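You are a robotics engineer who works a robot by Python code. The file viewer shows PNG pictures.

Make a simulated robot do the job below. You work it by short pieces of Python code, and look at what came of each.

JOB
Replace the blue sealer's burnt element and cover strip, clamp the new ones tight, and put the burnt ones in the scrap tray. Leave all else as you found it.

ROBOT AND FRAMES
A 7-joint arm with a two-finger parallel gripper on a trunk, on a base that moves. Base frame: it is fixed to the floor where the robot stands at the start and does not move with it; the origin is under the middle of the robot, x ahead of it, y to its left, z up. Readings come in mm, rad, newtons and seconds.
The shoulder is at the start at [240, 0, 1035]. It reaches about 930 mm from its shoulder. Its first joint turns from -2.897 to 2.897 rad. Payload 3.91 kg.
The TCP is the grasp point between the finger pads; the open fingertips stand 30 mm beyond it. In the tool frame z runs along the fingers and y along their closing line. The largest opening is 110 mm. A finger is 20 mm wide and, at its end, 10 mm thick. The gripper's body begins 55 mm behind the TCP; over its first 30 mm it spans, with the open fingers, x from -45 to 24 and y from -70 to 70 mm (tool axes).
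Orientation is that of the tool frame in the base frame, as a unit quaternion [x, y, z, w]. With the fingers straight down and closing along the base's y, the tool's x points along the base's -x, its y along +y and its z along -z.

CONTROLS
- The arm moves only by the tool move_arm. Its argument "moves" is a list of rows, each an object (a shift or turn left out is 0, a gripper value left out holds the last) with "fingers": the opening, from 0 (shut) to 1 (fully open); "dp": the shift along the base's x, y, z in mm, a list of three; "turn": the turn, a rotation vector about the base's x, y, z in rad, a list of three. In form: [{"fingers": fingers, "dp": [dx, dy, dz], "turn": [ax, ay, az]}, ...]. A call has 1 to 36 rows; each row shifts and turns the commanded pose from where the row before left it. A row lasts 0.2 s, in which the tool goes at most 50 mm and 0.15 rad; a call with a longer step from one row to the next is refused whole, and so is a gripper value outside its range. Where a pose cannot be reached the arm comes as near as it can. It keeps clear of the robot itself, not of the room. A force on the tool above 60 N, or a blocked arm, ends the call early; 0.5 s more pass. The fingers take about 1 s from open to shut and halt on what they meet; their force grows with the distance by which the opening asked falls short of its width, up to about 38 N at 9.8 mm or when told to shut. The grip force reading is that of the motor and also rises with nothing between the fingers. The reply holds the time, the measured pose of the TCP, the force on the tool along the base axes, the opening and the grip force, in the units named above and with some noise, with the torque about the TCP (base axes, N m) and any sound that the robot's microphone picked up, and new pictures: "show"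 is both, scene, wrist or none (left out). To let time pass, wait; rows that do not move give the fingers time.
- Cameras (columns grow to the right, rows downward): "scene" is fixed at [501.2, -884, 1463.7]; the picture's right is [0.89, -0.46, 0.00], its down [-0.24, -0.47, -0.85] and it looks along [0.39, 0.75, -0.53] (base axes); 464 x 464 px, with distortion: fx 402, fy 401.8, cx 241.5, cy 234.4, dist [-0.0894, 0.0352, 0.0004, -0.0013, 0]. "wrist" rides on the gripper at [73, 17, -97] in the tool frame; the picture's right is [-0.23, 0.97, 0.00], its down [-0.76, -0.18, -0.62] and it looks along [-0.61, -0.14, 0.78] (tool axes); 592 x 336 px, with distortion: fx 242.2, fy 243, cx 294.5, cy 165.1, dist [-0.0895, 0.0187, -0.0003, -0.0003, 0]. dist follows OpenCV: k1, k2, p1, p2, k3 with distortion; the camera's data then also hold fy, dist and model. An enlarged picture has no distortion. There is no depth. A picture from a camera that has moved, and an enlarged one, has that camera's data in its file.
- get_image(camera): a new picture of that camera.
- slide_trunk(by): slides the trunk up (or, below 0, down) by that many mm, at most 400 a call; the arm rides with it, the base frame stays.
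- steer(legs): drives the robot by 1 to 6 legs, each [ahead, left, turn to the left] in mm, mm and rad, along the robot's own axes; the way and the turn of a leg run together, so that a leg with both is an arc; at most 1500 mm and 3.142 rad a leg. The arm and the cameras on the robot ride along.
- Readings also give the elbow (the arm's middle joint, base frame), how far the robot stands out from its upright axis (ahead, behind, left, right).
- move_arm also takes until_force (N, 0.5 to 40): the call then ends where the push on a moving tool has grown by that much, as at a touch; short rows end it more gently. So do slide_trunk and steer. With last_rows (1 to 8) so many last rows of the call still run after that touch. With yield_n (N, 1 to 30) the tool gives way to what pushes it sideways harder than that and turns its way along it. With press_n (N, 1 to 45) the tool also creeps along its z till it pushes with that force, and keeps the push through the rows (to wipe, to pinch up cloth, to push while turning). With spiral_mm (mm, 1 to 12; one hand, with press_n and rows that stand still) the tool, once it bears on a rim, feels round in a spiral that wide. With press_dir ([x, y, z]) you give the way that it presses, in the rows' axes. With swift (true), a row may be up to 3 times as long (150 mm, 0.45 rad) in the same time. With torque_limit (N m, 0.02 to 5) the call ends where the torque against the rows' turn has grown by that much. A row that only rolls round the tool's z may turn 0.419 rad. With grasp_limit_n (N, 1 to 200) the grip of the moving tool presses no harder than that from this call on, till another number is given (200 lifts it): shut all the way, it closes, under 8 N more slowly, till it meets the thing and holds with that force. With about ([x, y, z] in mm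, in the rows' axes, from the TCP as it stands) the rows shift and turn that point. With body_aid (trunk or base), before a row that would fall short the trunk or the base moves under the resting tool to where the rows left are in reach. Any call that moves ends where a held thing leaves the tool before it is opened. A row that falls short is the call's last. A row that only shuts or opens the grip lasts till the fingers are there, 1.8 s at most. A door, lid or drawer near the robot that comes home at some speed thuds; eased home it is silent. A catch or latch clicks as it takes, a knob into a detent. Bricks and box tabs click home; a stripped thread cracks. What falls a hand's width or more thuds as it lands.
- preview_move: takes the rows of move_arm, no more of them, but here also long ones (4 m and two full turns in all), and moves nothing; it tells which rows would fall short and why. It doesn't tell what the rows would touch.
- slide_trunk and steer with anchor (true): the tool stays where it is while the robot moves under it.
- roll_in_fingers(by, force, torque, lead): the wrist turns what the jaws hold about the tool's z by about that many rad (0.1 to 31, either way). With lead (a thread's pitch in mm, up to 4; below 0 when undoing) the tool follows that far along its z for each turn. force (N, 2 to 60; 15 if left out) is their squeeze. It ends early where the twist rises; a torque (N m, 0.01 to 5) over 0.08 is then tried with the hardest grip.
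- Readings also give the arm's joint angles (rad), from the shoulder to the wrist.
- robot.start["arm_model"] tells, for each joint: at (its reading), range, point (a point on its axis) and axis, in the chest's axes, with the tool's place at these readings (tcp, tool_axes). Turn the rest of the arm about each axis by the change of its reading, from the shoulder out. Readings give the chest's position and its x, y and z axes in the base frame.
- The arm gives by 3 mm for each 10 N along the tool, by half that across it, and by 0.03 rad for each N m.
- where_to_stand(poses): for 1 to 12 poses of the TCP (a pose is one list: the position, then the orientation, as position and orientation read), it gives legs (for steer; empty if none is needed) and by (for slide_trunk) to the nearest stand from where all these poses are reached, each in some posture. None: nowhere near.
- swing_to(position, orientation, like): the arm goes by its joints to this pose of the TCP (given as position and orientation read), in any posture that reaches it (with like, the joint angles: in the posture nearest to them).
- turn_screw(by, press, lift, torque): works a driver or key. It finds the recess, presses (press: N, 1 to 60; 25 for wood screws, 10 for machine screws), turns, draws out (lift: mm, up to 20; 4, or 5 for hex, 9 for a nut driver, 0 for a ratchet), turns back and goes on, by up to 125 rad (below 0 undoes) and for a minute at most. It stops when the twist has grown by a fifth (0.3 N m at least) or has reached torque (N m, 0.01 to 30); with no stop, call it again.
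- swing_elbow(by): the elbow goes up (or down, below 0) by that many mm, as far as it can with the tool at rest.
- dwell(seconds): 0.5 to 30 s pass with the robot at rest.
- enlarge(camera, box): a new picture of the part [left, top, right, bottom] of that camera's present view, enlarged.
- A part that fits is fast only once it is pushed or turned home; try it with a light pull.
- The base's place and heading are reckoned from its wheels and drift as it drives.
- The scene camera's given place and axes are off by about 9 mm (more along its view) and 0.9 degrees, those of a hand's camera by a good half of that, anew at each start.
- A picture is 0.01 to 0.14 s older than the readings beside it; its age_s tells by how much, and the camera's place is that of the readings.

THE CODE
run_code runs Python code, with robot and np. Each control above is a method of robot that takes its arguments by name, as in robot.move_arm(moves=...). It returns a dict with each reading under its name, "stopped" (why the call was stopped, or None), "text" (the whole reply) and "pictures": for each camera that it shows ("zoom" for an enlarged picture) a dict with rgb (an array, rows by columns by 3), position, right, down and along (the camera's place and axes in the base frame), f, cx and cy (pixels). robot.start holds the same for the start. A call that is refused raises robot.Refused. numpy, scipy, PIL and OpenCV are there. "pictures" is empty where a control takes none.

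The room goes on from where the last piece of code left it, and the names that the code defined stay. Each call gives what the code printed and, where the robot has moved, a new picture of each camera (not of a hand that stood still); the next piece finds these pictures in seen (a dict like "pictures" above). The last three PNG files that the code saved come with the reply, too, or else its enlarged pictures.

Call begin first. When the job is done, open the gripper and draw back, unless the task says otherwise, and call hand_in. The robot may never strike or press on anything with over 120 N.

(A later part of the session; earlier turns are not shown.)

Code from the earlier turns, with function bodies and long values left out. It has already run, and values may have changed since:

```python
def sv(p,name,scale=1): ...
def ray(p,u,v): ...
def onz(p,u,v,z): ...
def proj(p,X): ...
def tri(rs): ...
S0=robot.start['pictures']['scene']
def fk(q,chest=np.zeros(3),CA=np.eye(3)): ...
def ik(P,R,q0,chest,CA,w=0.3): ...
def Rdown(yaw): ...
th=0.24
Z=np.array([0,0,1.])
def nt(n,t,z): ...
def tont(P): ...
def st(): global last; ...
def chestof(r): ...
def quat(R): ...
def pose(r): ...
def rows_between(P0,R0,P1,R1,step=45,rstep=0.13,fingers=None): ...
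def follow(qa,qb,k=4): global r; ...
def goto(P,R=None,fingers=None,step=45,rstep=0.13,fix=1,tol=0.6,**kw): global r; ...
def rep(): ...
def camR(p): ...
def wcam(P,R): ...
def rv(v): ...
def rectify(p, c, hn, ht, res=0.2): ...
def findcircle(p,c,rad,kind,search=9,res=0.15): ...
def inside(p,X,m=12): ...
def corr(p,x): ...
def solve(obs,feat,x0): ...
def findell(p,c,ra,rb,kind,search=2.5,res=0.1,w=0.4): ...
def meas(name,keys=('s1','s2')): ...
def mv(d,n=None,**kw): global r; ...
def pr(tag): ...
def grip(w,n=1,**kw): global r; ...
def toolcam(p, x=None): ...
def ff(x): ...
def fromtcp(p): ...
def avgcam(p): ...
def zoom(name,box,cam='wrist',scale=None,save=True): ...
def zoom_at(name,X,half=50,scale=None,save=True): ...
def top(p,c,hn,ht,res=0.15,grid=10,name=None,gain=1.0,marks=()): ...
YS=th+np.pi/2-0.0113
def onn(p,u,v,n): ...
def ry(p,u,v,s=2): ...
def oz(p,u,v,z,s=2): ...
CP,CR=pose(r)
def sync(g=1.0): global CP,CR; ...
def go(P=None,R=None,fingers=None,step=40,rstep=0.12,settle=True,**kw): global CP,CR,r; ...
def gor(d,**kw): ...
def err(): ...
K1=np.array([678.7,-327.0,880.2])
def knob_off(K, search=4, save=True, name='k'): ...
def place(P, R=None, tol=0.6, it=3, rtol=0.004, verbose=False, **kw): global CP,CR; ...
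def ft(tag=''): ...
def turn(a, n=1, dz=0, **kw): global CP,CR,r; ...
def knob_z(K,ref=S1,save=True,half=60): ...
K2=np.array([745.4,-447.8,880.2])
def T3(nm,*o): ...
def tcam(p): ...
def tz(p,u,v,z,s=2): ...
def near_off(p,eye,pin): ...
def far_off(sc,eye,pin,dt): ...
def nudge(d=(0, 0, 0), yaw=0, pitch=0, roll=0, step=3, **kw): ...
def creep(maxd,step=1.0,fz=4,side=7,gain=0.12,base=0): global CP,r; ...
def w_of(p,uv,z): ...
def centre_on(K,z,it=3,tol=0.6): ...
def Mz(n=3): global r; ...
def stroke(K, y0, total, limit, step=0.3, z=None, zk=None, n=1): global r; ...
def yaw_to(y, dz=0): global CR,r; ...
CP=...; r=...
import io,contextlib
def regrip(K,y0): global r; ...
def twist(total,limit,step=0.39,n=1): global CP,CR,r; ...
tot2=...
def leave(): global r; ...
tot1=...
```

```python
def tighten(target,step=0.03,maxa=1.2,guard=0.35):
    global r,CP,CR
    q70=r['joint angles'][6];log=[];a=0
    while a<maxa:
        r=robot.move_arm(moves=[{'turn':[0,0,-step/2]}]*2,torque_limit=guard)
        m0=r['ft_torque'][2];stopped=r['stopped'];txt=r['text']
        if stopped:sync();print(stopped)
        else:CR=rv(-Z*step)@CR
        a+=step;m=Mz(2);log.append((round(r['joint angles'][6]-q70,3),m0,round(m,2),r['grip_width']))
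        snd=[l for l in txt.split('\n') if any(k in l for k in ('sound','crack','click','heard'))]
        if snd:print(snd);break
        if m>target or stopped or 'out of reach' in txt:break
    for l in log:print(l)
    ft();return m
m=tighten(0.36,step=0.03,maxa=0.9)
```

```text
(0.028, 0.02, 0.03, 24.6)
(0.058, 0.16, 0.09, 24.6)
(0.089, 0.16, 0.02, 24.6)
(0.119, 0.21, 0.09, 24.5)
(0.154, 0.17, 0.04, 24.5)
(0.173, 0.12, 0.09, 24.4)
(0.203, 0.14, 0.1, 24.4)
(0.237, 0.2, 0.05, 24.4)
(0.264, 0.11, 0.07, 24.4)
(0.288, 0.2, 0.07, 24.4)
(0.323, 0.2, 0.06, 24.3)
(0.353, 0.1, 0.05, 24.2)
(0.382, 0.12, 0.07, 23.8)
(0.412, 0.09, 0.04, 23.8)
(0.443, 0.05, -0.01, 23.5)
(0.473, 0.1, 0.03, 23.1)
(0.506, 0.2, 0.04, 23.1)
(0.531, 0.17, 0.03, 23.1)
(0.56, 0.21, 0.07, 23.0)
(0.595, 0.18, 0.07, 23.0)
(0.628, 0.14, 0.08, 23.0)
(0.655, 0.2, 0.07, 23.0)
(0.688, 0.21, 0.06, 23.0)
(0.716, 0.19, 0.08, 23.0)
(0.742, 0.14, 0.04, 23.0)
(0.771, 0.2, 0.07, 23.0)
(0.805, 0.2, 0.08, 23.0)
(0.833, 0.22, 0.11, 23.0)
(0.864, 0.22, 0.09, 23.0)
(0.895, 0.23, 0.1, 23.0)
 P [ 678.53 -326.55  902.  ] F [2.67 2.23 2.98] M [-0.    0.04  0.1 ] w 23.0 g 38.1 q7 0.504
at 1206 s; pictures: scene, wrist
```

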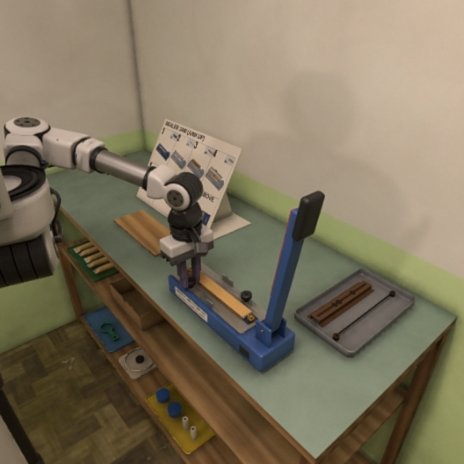

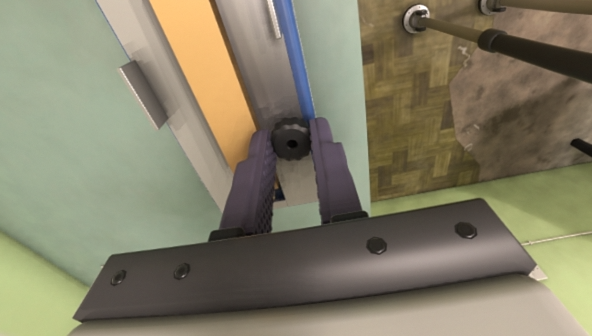

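```python
def tighten(target,step=0.05,maxa=1.2,guard=0.5):
    global r,CP,CR
    q70=r['joint angles'][6];log=[];a=0
    while a<maxa:
        Fm=np.array(r['contact_force']);d=np.r_[np.clip(0.05*Fm[:2]*(np.abs(Fm[:2])>3),-.3,.3),0]
        r=robot.move_arm(moves=[{'turn':[0,0,-step/2],'dp':(d/2).tolist()}]*2,torque_limit=guard)
        m0=r['ft_torque'][2];stopped=r['stopped'];txt=r['text']
        if stopped:sync();print(stopped)
        else:CR=rv(-Z*step)@CR;CP=CP+d
        a+=step;log.append((round(r['joint angles'][6]-q70,3),m0,r['grip_width'],np.round(tont(r['contact_force']),0).tolist()))
        snd=[l for l in txt.split('\n') if any(k in l for k in ('sound','crack','click','heard'))]
        if snd:print(snd);break
        if (len(log)>1 and (log[-1][1]+log[-2][1])/2>target) or stopped or 'out of reach' in txt:break
    for l in log:print(l)
    r=robot.dwell(seconds=0.5);ft()
p=zoom_at('k1a',nt(678.7,-327,880),half=40)
tighten(0.36,maxa=1.2)
p=zoom_at('k1b',nt(678.7,-327,880),half=40)
```

```text
(0.041, 0.19, 23.0, [5.0, 0.0, 2.0])
(0.089, 0.21, 23.0, [2.0, 1.0, 3.0])
(0.142, 0.21, 23.0, [1.0, 1.0, 1.0])
(0.192, 0.16, 23.0, [4.0, 3.0, 3.0])
(0.243, 0.18, 23.0, [2.0, 1.0, 4.0])
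(0.295, 0.23, 23.0, [1.0, 0.0, 3.0])
(0.341, 0.25, 23.0, [-0.0, 3.0, 4.0])
(0.391, 0.22, 23.0, [1.0, 0.0, 4.0])
(0.445, 0.24, 23.0, [1.0, -0.0, 2.0])
(0.494, 0.29, 23.0, [-0.0, -2.0, 4.0])
(0.547, 0.22, 23.0, [-0.0, -2.0, 3.0])
(0.592, 0.3, 23.0, [1.0, 0.0, 0.0])
(0.643, 0.31, 23.0, [2.0, 2.0, 0.0])
(0.69, 0.25, 23.0, [-0.0, -0.0, 3.0])
(0.742, 0.21, 23.0, [0.0, -1.0, -0.0])
(0.791, 0.31, 23.0, [1.0, -2.0, 5.0])
(0.842, 0.27, 23.0, [-0.0, -1.0, 3.0])
(0.891, 0.23, 23.0, [1.0, 0.0, 0.0])
(0.938, 0.31, 23.0, [2.0, 2.0, -0.0])
(0.981, 0.31, 23.0, [2.0, 2.0, -0.0])
(1.039, 0.3, 23.0, [1.0, -1.0, -0.0])
(1.088, 0.28, 23.0, [-1.0, 1.0, -1.0])
(1.138, 0.3, 23.0, [0.0, -0.0, 2.0])
(1.185, 0.31, 23.0, [1.0, 2.0, 2.0])
 P [ 678.68 -327.61  900.9 ] F [1.37 1.94 3.13] M [-0.   -0.02  0.12] w 23.0 g 38.6 q7 1.696
at 1222 s; pictures: scene, wrist, k1a.png, k1b.png
```

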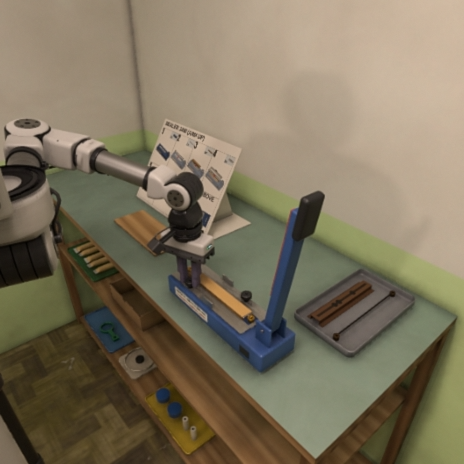

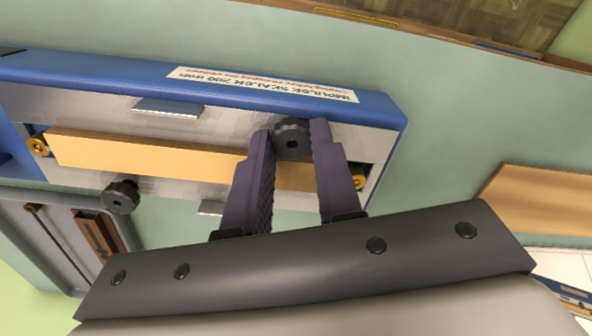

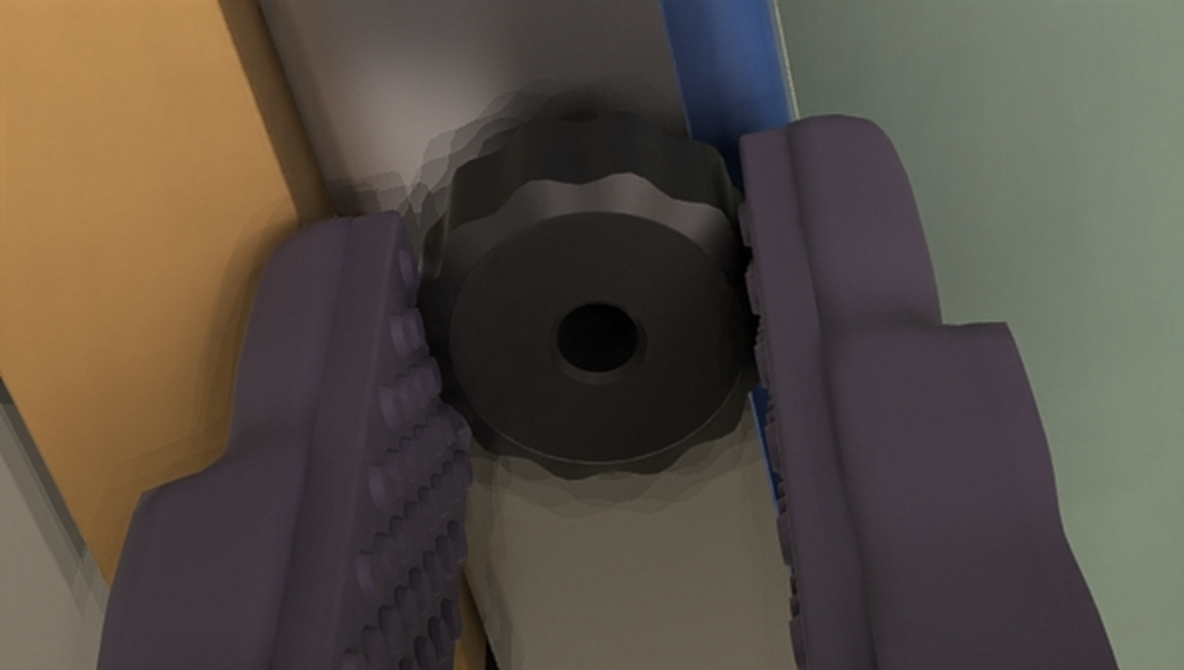

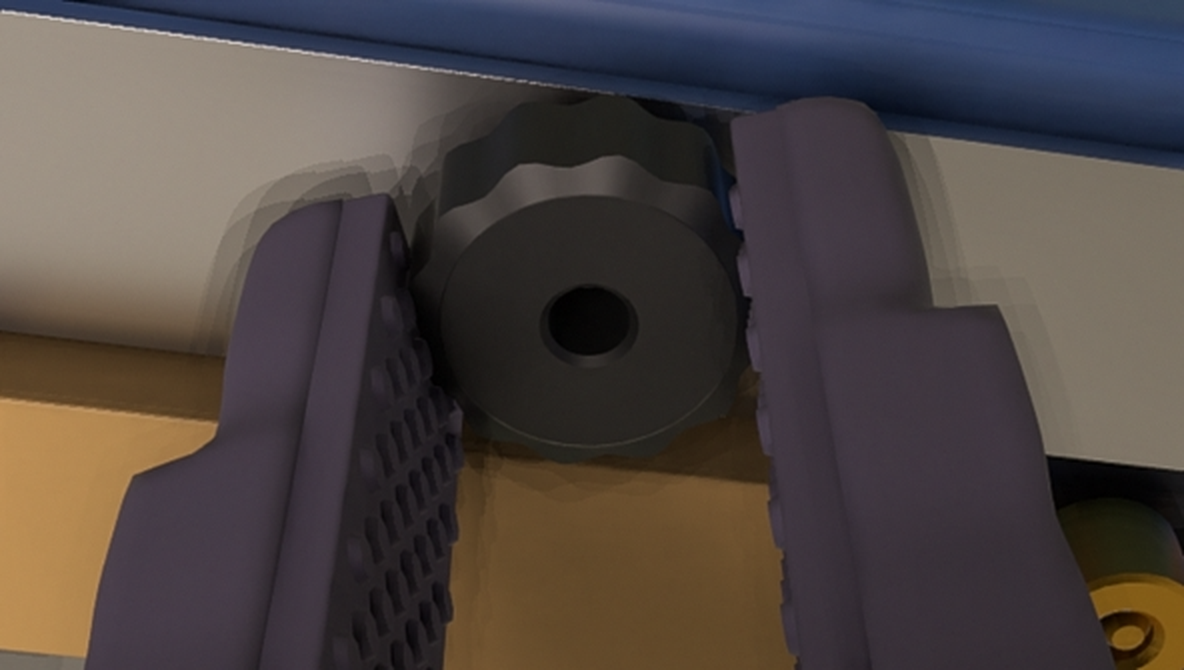

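```python
x=pose(r)[1][:,0];YK1=np.arctan2(x[1],x[0])-th;print(YK1)
leave();yaw_to(0.0);yaw_to(1.40);rep()
go(nt(745.0,-447.8,928),Rdown(th+1.40),step=25);place(nt(745.0,-447.8,915),it=1)
go(nt(745.0,-447.8,902.5),step=4,until_force=5)
regrip(np.array([745.0,-447.8,879.5]),1.40);ft()
p=zoom_at('k2a',nt(745,-447.8,880),half=40)
tighten(0.32,step=0.07,maxa=2.25)
p=zoom_at('k2b',nt(745,-447.8,880),half=40)
```

```text
-2.7722488190971166
ntz [ 677.02 -326.38  923.9 ] yaw-th 1.4071 zaxis [    1.    -2. -1000.] F [ 0.32  0.03 -0.4 ] w 39.9 g 0.0 q [-1.318, 1.892, 1.693, 2.391, 1.433, 1.253, -2.452] elb [ 474.53  -45.3  1235.  ] None
 P [ 745.61 -447.87  902.2 ] F [-1.06  0.35  0.02] M [-0.    0.03 -0.04] w 22.9 g 37.9 q7 -2.658 
(0.056, 0.23, 22.9, [-2.0, 2.0, 0.0])
(0.124, 0.31, 22.9, [-3.0, 2.0, 0.0])
(0.19, 0.34, 22.9, [-2.0, 2.0, -1.0])
 P [ 745.71 -447.89  902.2 ] F [-2.53  1.66 -0.26] M [-0.04 -0.01  0.12] w 22.9 g 38.1 q7 -2.461
at 1241 s; pictures: scene, wrist, k.png, k2a.png, k2b.png
```

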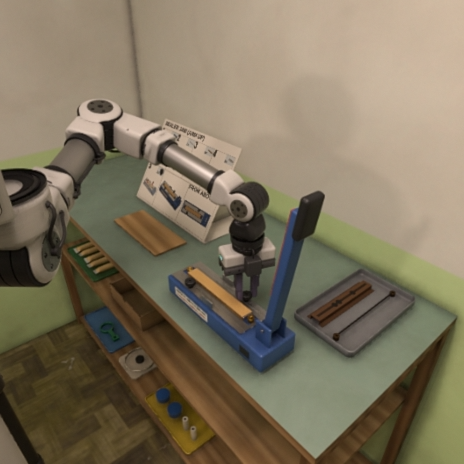

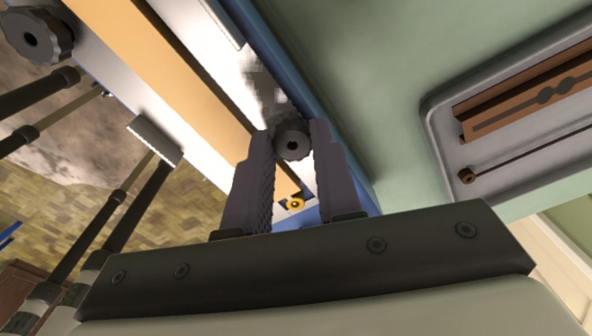

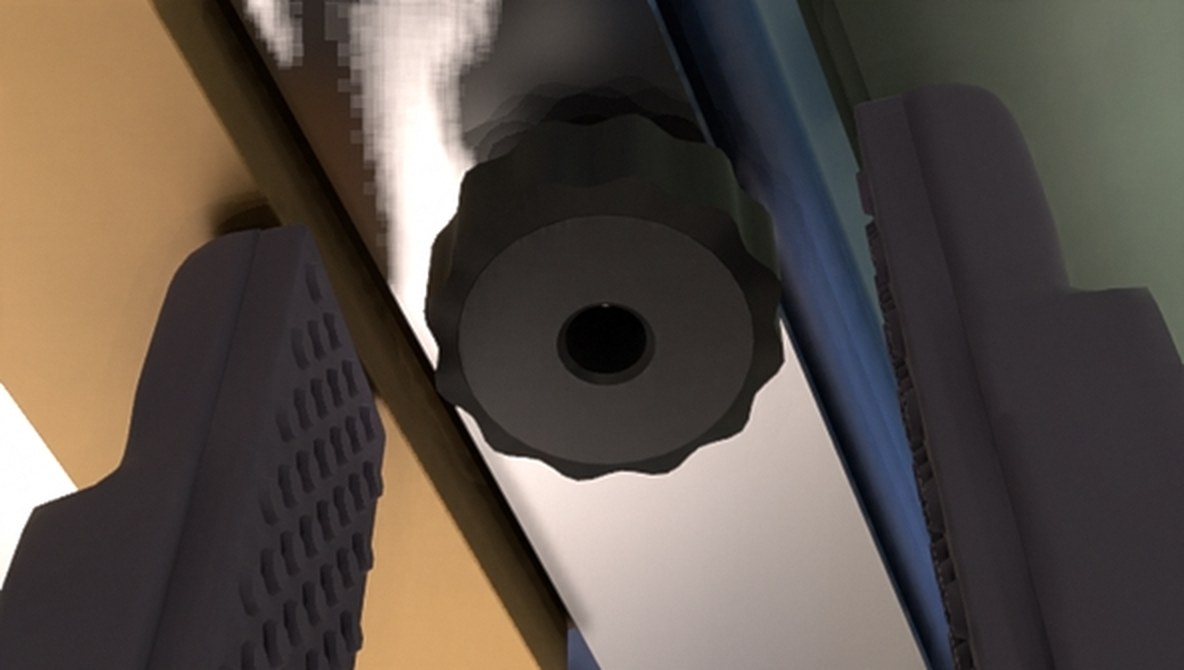

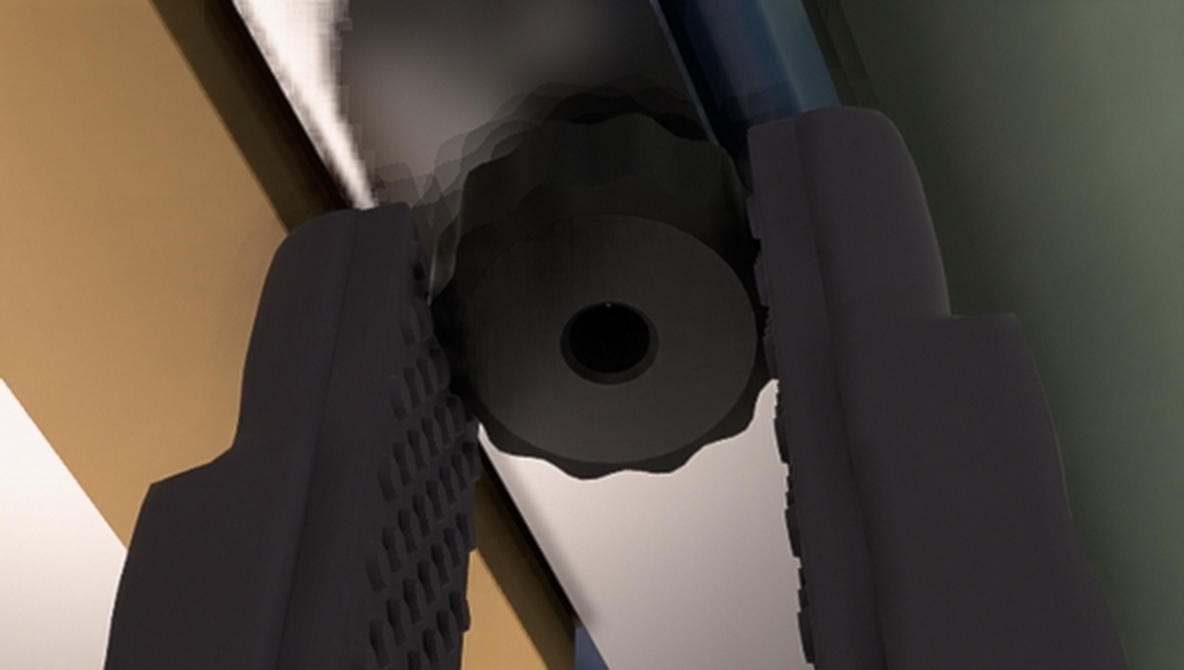

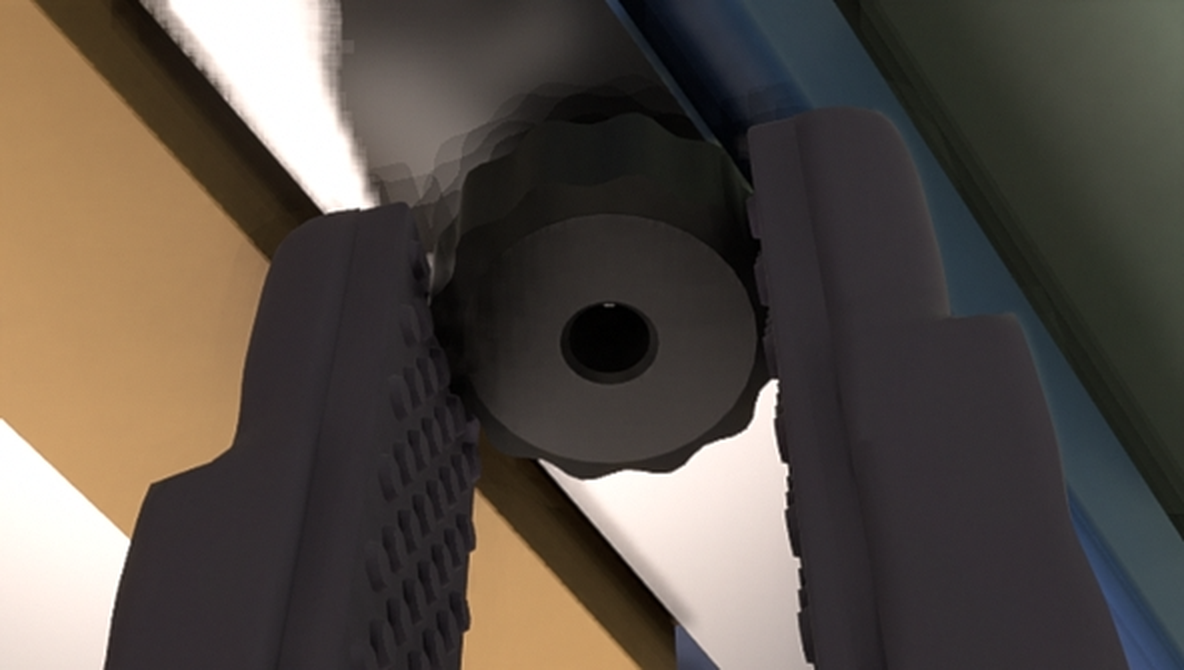

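```python
tighten(0.33,step=0.05,maxa=0.5)
leave();yaw_to(1.2)
y1=YK1+7*np.pi/6;print(y1)
go(nt(678.7,-327,928),Rdown(th+y1),step=25);place(nt(678.7,-327,915),it=1)
go(nt(678.7,-327,902.5),step=4,until_force=5)
regrip(np.array([678.7,-326.9,879.5]),y1);ft()
tighten(0.33,step=0.05,maxa=0.4)
```

```text
(0.044, 0.3, 22.9, [1.0, 1.0, 1.0])
(0.089, 0.29, 22.9, [-0.0, 1.0, -1.0])
(0.143, 0.24, 22.9, [2.0, 2.0, 0.0])
(0.187, 0.28, 22.9, [1.0, 2.0, -0.0])
(0.241, 0.34, 22.9, [2.0, 2.0, 1.0])
(0.288, 0.34, 22.9, [-3.0, 3.0, -0.0])
 P [ 745.85 -448.14  902.1 ] F [-1.82  2.19  0.27] M [-0.03 -0.03  0.18] w 22.9 g 38.3 q7 -2.164 
0.8929426100909752
 P [ 679.47 -326.88  901.4 ] F [ 0.86 -0.91  0.34] M [-0.01 -0.05 -0.01] w 24.1 g 38.1 q7 -1.951 
(0.033, 0.32, 24.1, [0.0, -1.0, -0.0])
(0.082, 0.5, 24.7, [1.0, 0.0, -0.0])
 P [ 679.6  -326.81  901.4 ] F [0.14 0.18 0.35] M [-0.05 -0.06  0.51] w 24.6 g 38.6 q7 -1.868
at 1262 s; pictures: scene, wrist, k.png
```

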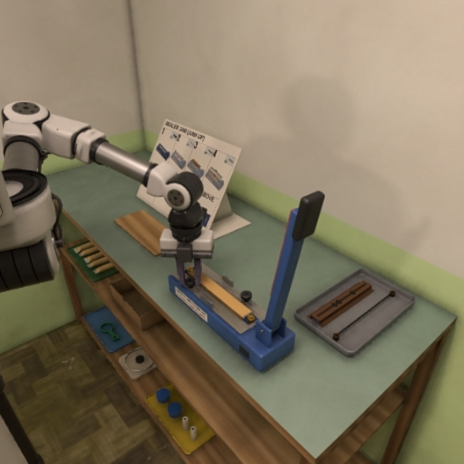

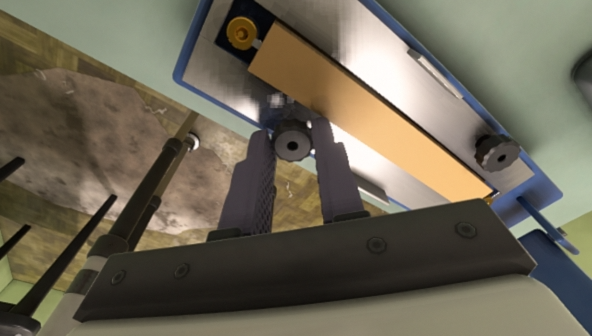

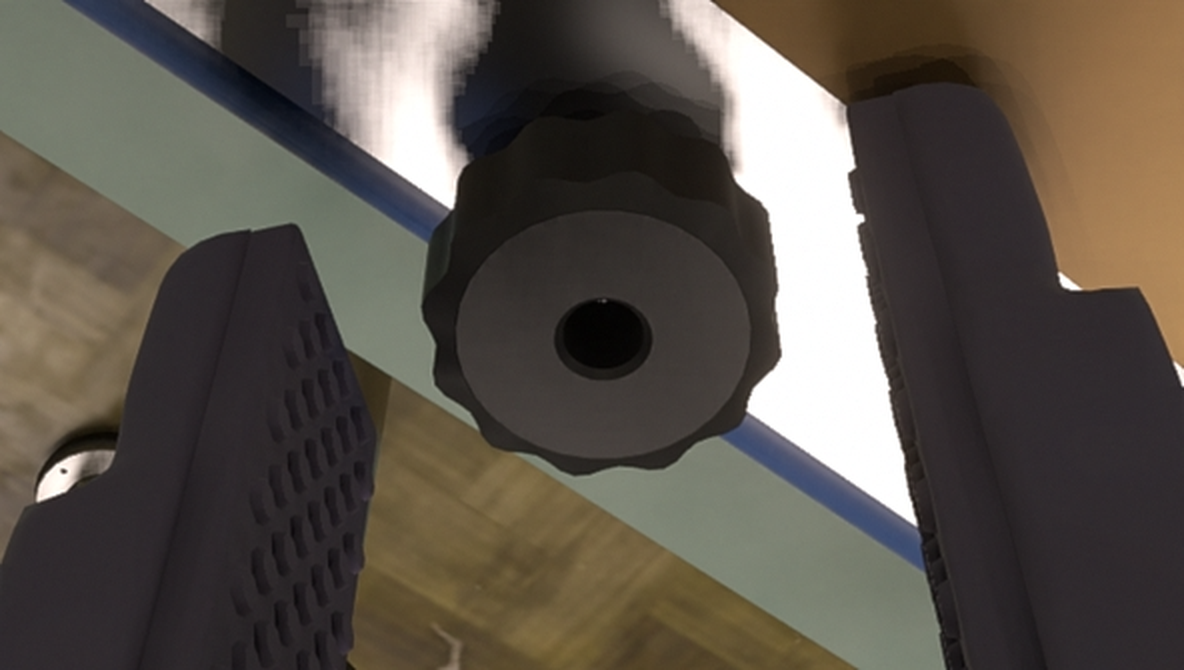

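```python
turn(0.03);r=robot.dwell(seconds=0.5);ft('eased')
leave()
y2=1.40-0.19-0.29+0.0;print(y2)
go(nt(745.0,-447.8,928),Rdown(th+y2),step=25);place(nt(745.0,-447.8,915),it=1)
go(nt(745.0,-447.8,902.5),step=4,until_force=5)
regrip(np.array([745.0,-447.8,879.5]),y2);ft()
tighten(0.42,step=0.04,maxa=1.3)
```

```text
eased P [ 679.6  -326.81  901.4 ] F [1.95 2.95 0.41] M [ 0.13 -0.05 -0.06] w 24.6 g 37.9 q7 -1.885 
0.9199999999999999
 P [ 745.46 -447.22  902.7 ] F [0.45 0.23 0.2 ] M [ 0.03 -0.02 -0.01] w 23.0 g 37.9 q7 -2.185 
(0.028, 0.33, 23.0, [-0.0, -0.0, 1.0])
(0.068, 0.31, 23.0, [-4.0, -0.0, 0.0])
(0.112, 0.37, 23.0, [-2.0, -3.0, -0.0])
(0.15, 0.31, 23.0, [-0.0, -4.0, -1.0])
(0.19, 0.32, 23.0, [-2.0, -3.0, 0.0])
(0.234, 0.38, 23.0, [-1.0, -1.0, 0.0])
(0.27, 0.34, 23.0, [-1.0, -1.0, 0.0])
(0.309, 0.35, 23.0, [-0.0, 0.0, -0.0])
(0.351, 0.4, 23.0, [-1.0, 0.0, -1.0])
(0.386, 0.32, 23.0, [-1.0, -0.0, 1.0])
(0.429, 0.39, 23.0, [-2.0, 2.0, 0.0])
(0.462, 0.45, 23.0, [-2.0, 3.0, 0.0])
 P [ 745.7  -447.07  902.7 ] F [-1.32  3.55 -0.42] M [-0.07 -0.    0.18] w 23.0 g 37.6 q7 -1.712
at 1285 s; pictures: scene, wrist, k.png
```

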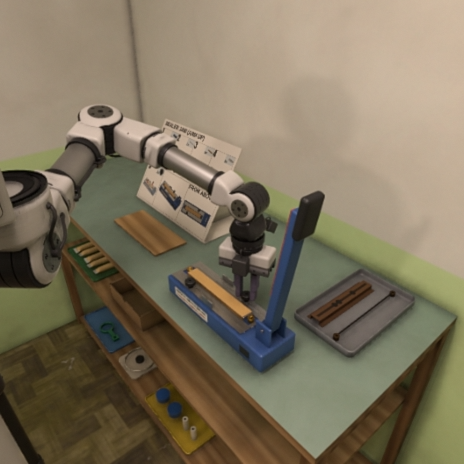

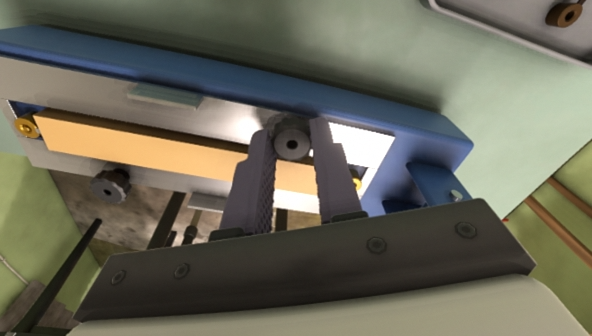

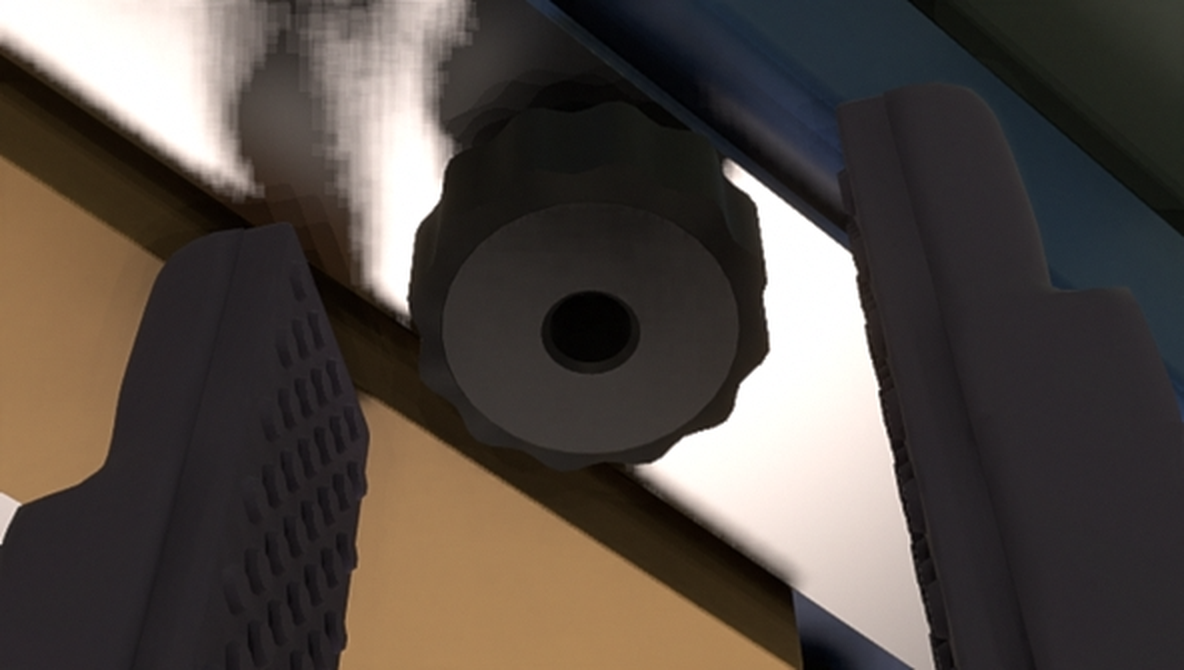

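```python
leave();gor((0,0,20));yaw_to(1.5)
go(nt(712,-450,950),Rdown(YS-0.03),fingers=1.0,step=25);v1=zoom_at('v1',nt(715,-470,866),half=75,save=False)
go(nt(712,-300,950),Rdown(YS),step=30);v0=zoom_at('v0',nt(708,-310,866),half=75,save=False)
sv(np.hstack([top(v0,(712,-308,868),55,55,res=0.15,gain=1.2),top(v1,(712,-470,868),55,55,res=0.15,gain=1.2)]),'t.png')
for p,K in ((v0,K1),(v1,K2)):print(tont(findell(p,K,3.3,3.3,'dark',search=4)[0]))
go(nt(620,-200,1080),Rdown(th+np.pi/2),step=35);rep()
zoom('sc',[165,245,280,360],cam='scene')
zoom('sc2',[170,262,248,340],cam='scene')
```

```text
[ 678.4 -326.7  880.2]
[ 745.5 -448.6  880.2]
ntz [ 617.75 -205.53 1079.4 ] yaw-th 1.559 zaxis [    5.     4. -1000.] F [0.43 0.92 0.1 ] w 110.3 g 0.0 q [-1.822, 1.885, 1.182, 2.32, 1.082, 1.623, -2.145] elb [ 302.93  -33.05 1248.6 ] None
at 1297 s; pictures: scene, wrist, t.png, sc.png, sc2.png
```

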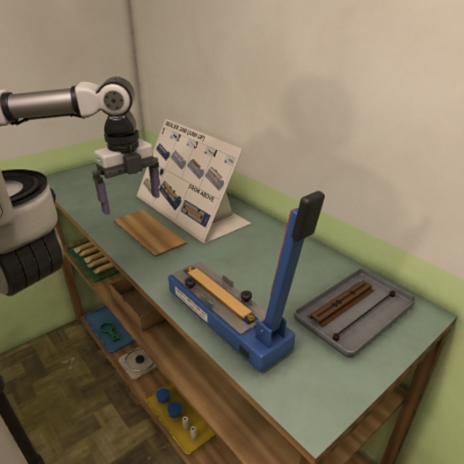

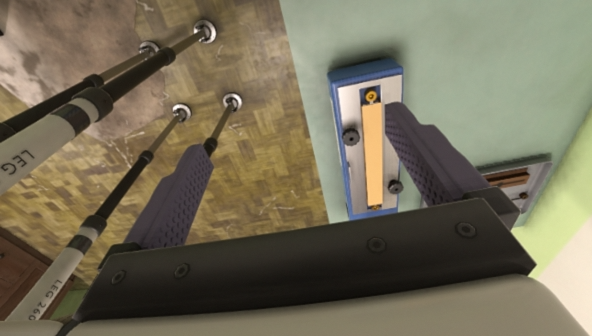

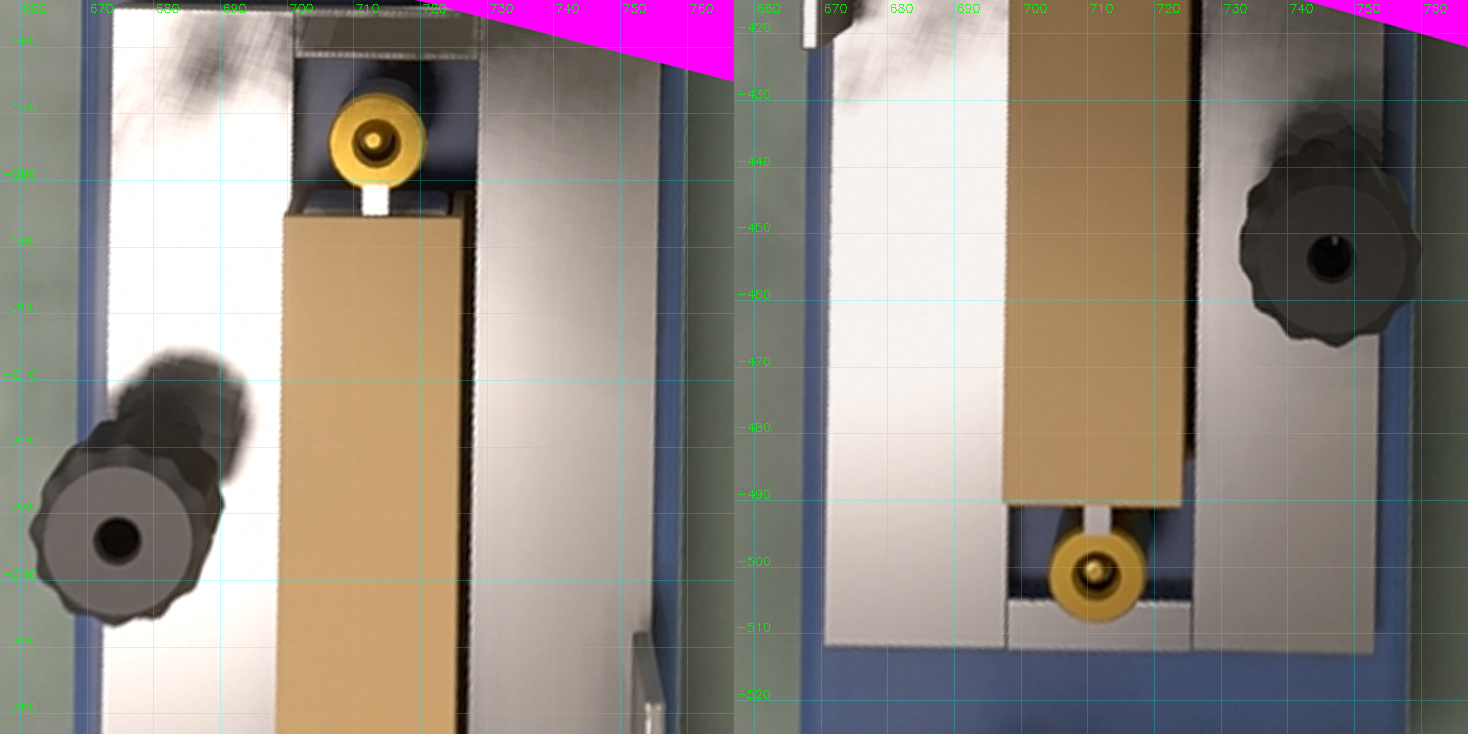

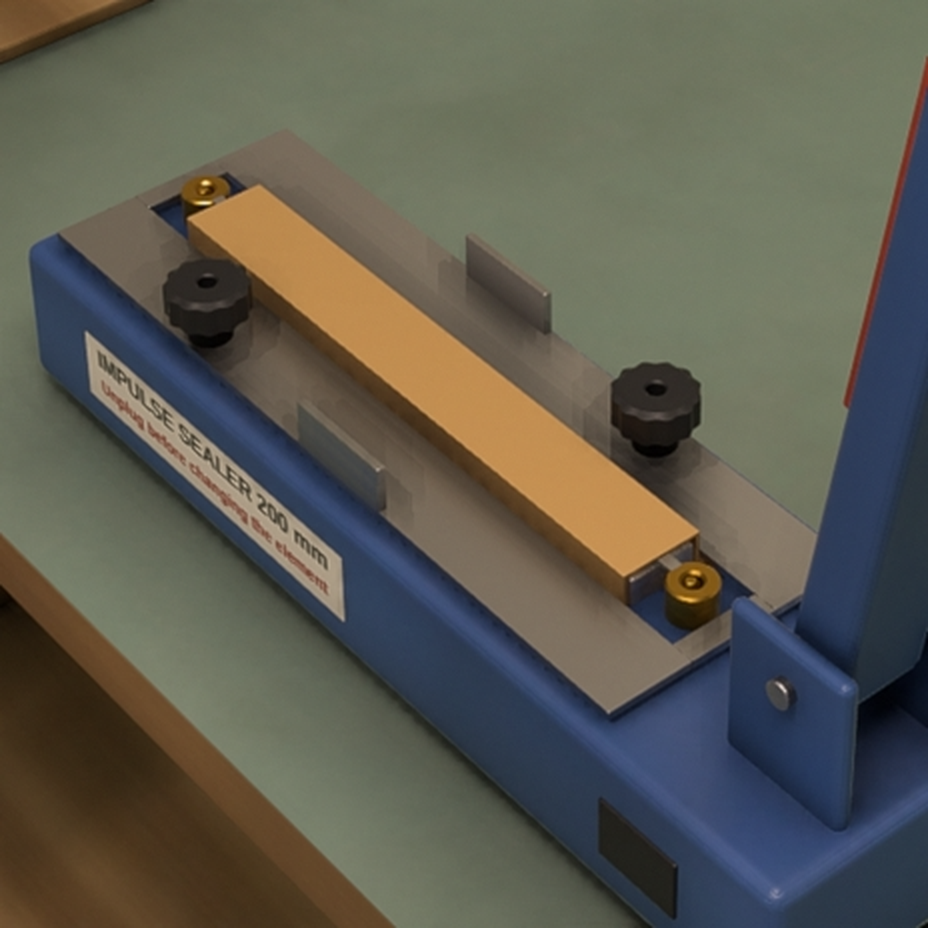

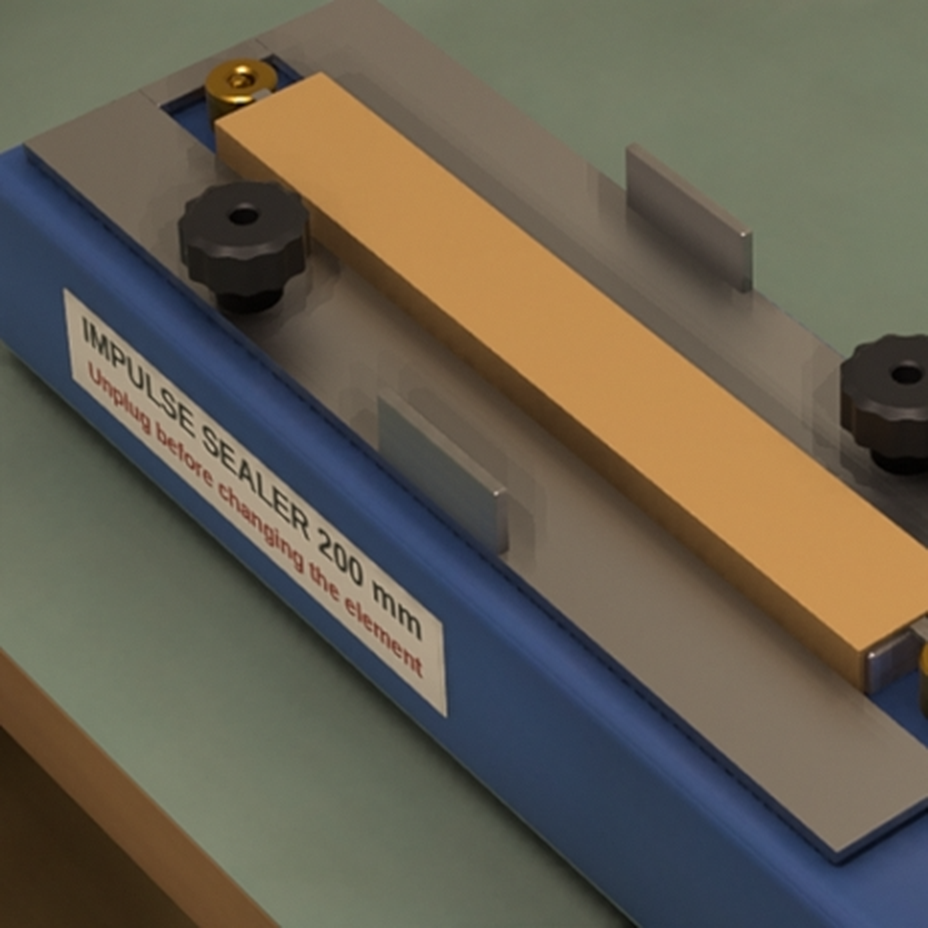

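```python
go(nt(560,-100,1090),step=30);rep()
zoom('cmp',[165,255,245,335],cam='scene')
zoom('cmp2',[290,240,425,375],cam='scene')
now=robot.get_image(camera='scene')['pictures']['scene']['rgb']
df=np.clip(np.abs(now.astype(int)-S0['rgb'].astype(int))*3,0,255).astype(np.uint8)
sv(np.hstack([S0['rgb'],now,df]),'diff.png')
```

```text
ntz [ 558.37 -101.12 1090.1 ] yaw-th 1.5674 zaxis [    2.     4. -1000.] F [-0.82 -0.   -0.1 ] w 110.3 g 0.1 q [-2.046, 1.689, 1.11, 2.234, 1.187, 1.848, -1.848] elb [ 218.97  -36.19 1181.4 ] None
at 1299 s; pictures: scene, wrist, cmp.png, cmp2.png, diff.png
```

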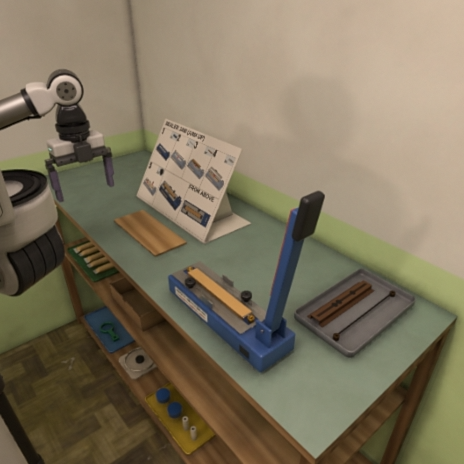

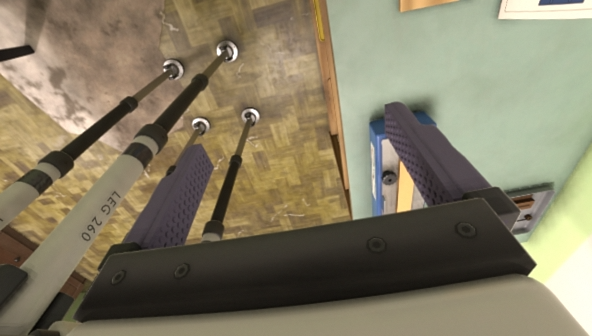

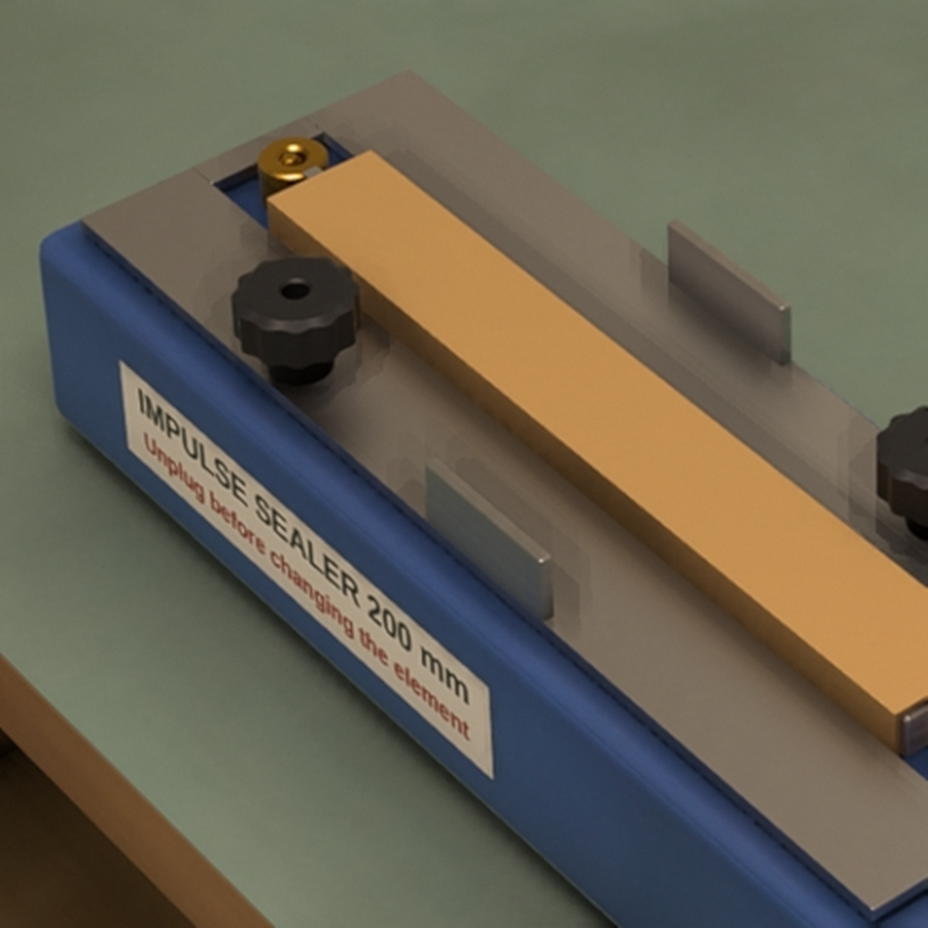

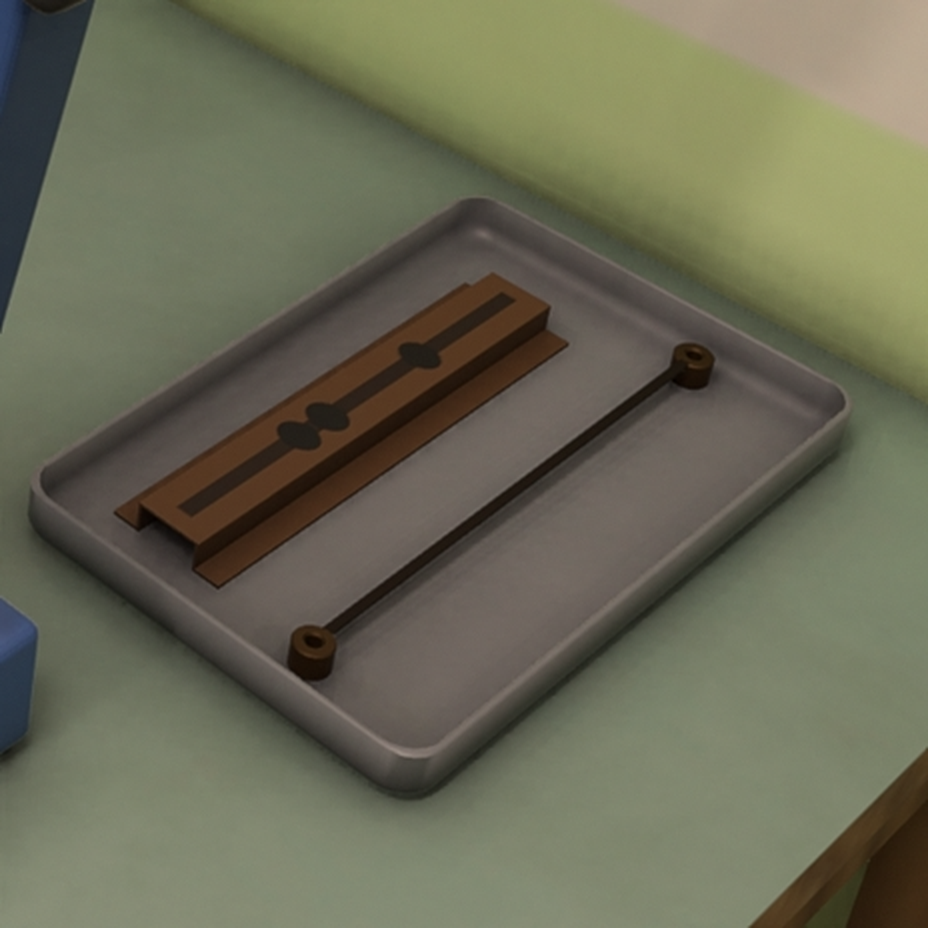

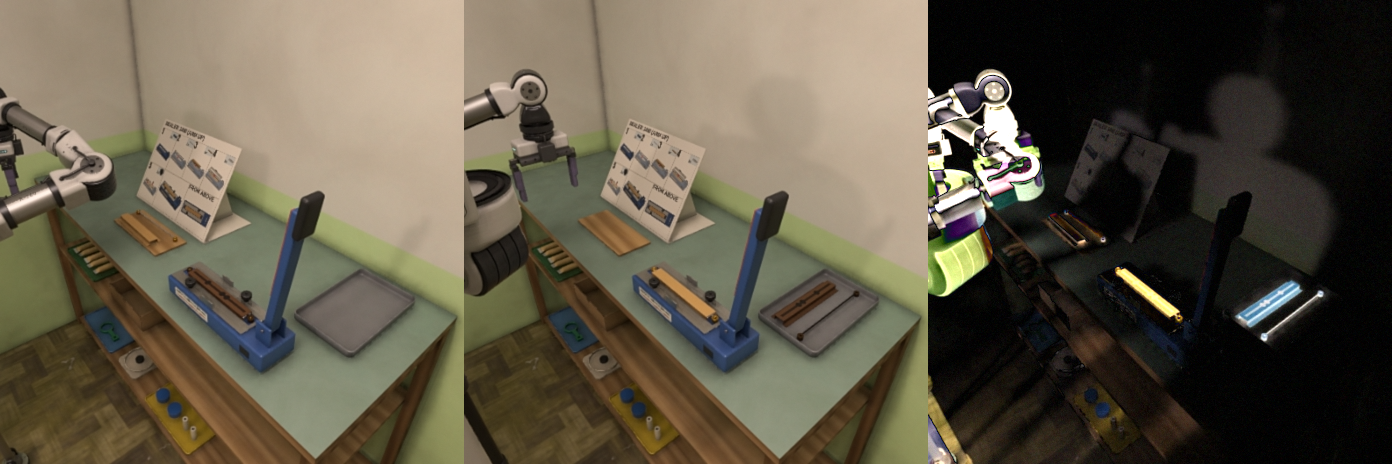

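Request:
hand_in()

```text
Handed in.
```

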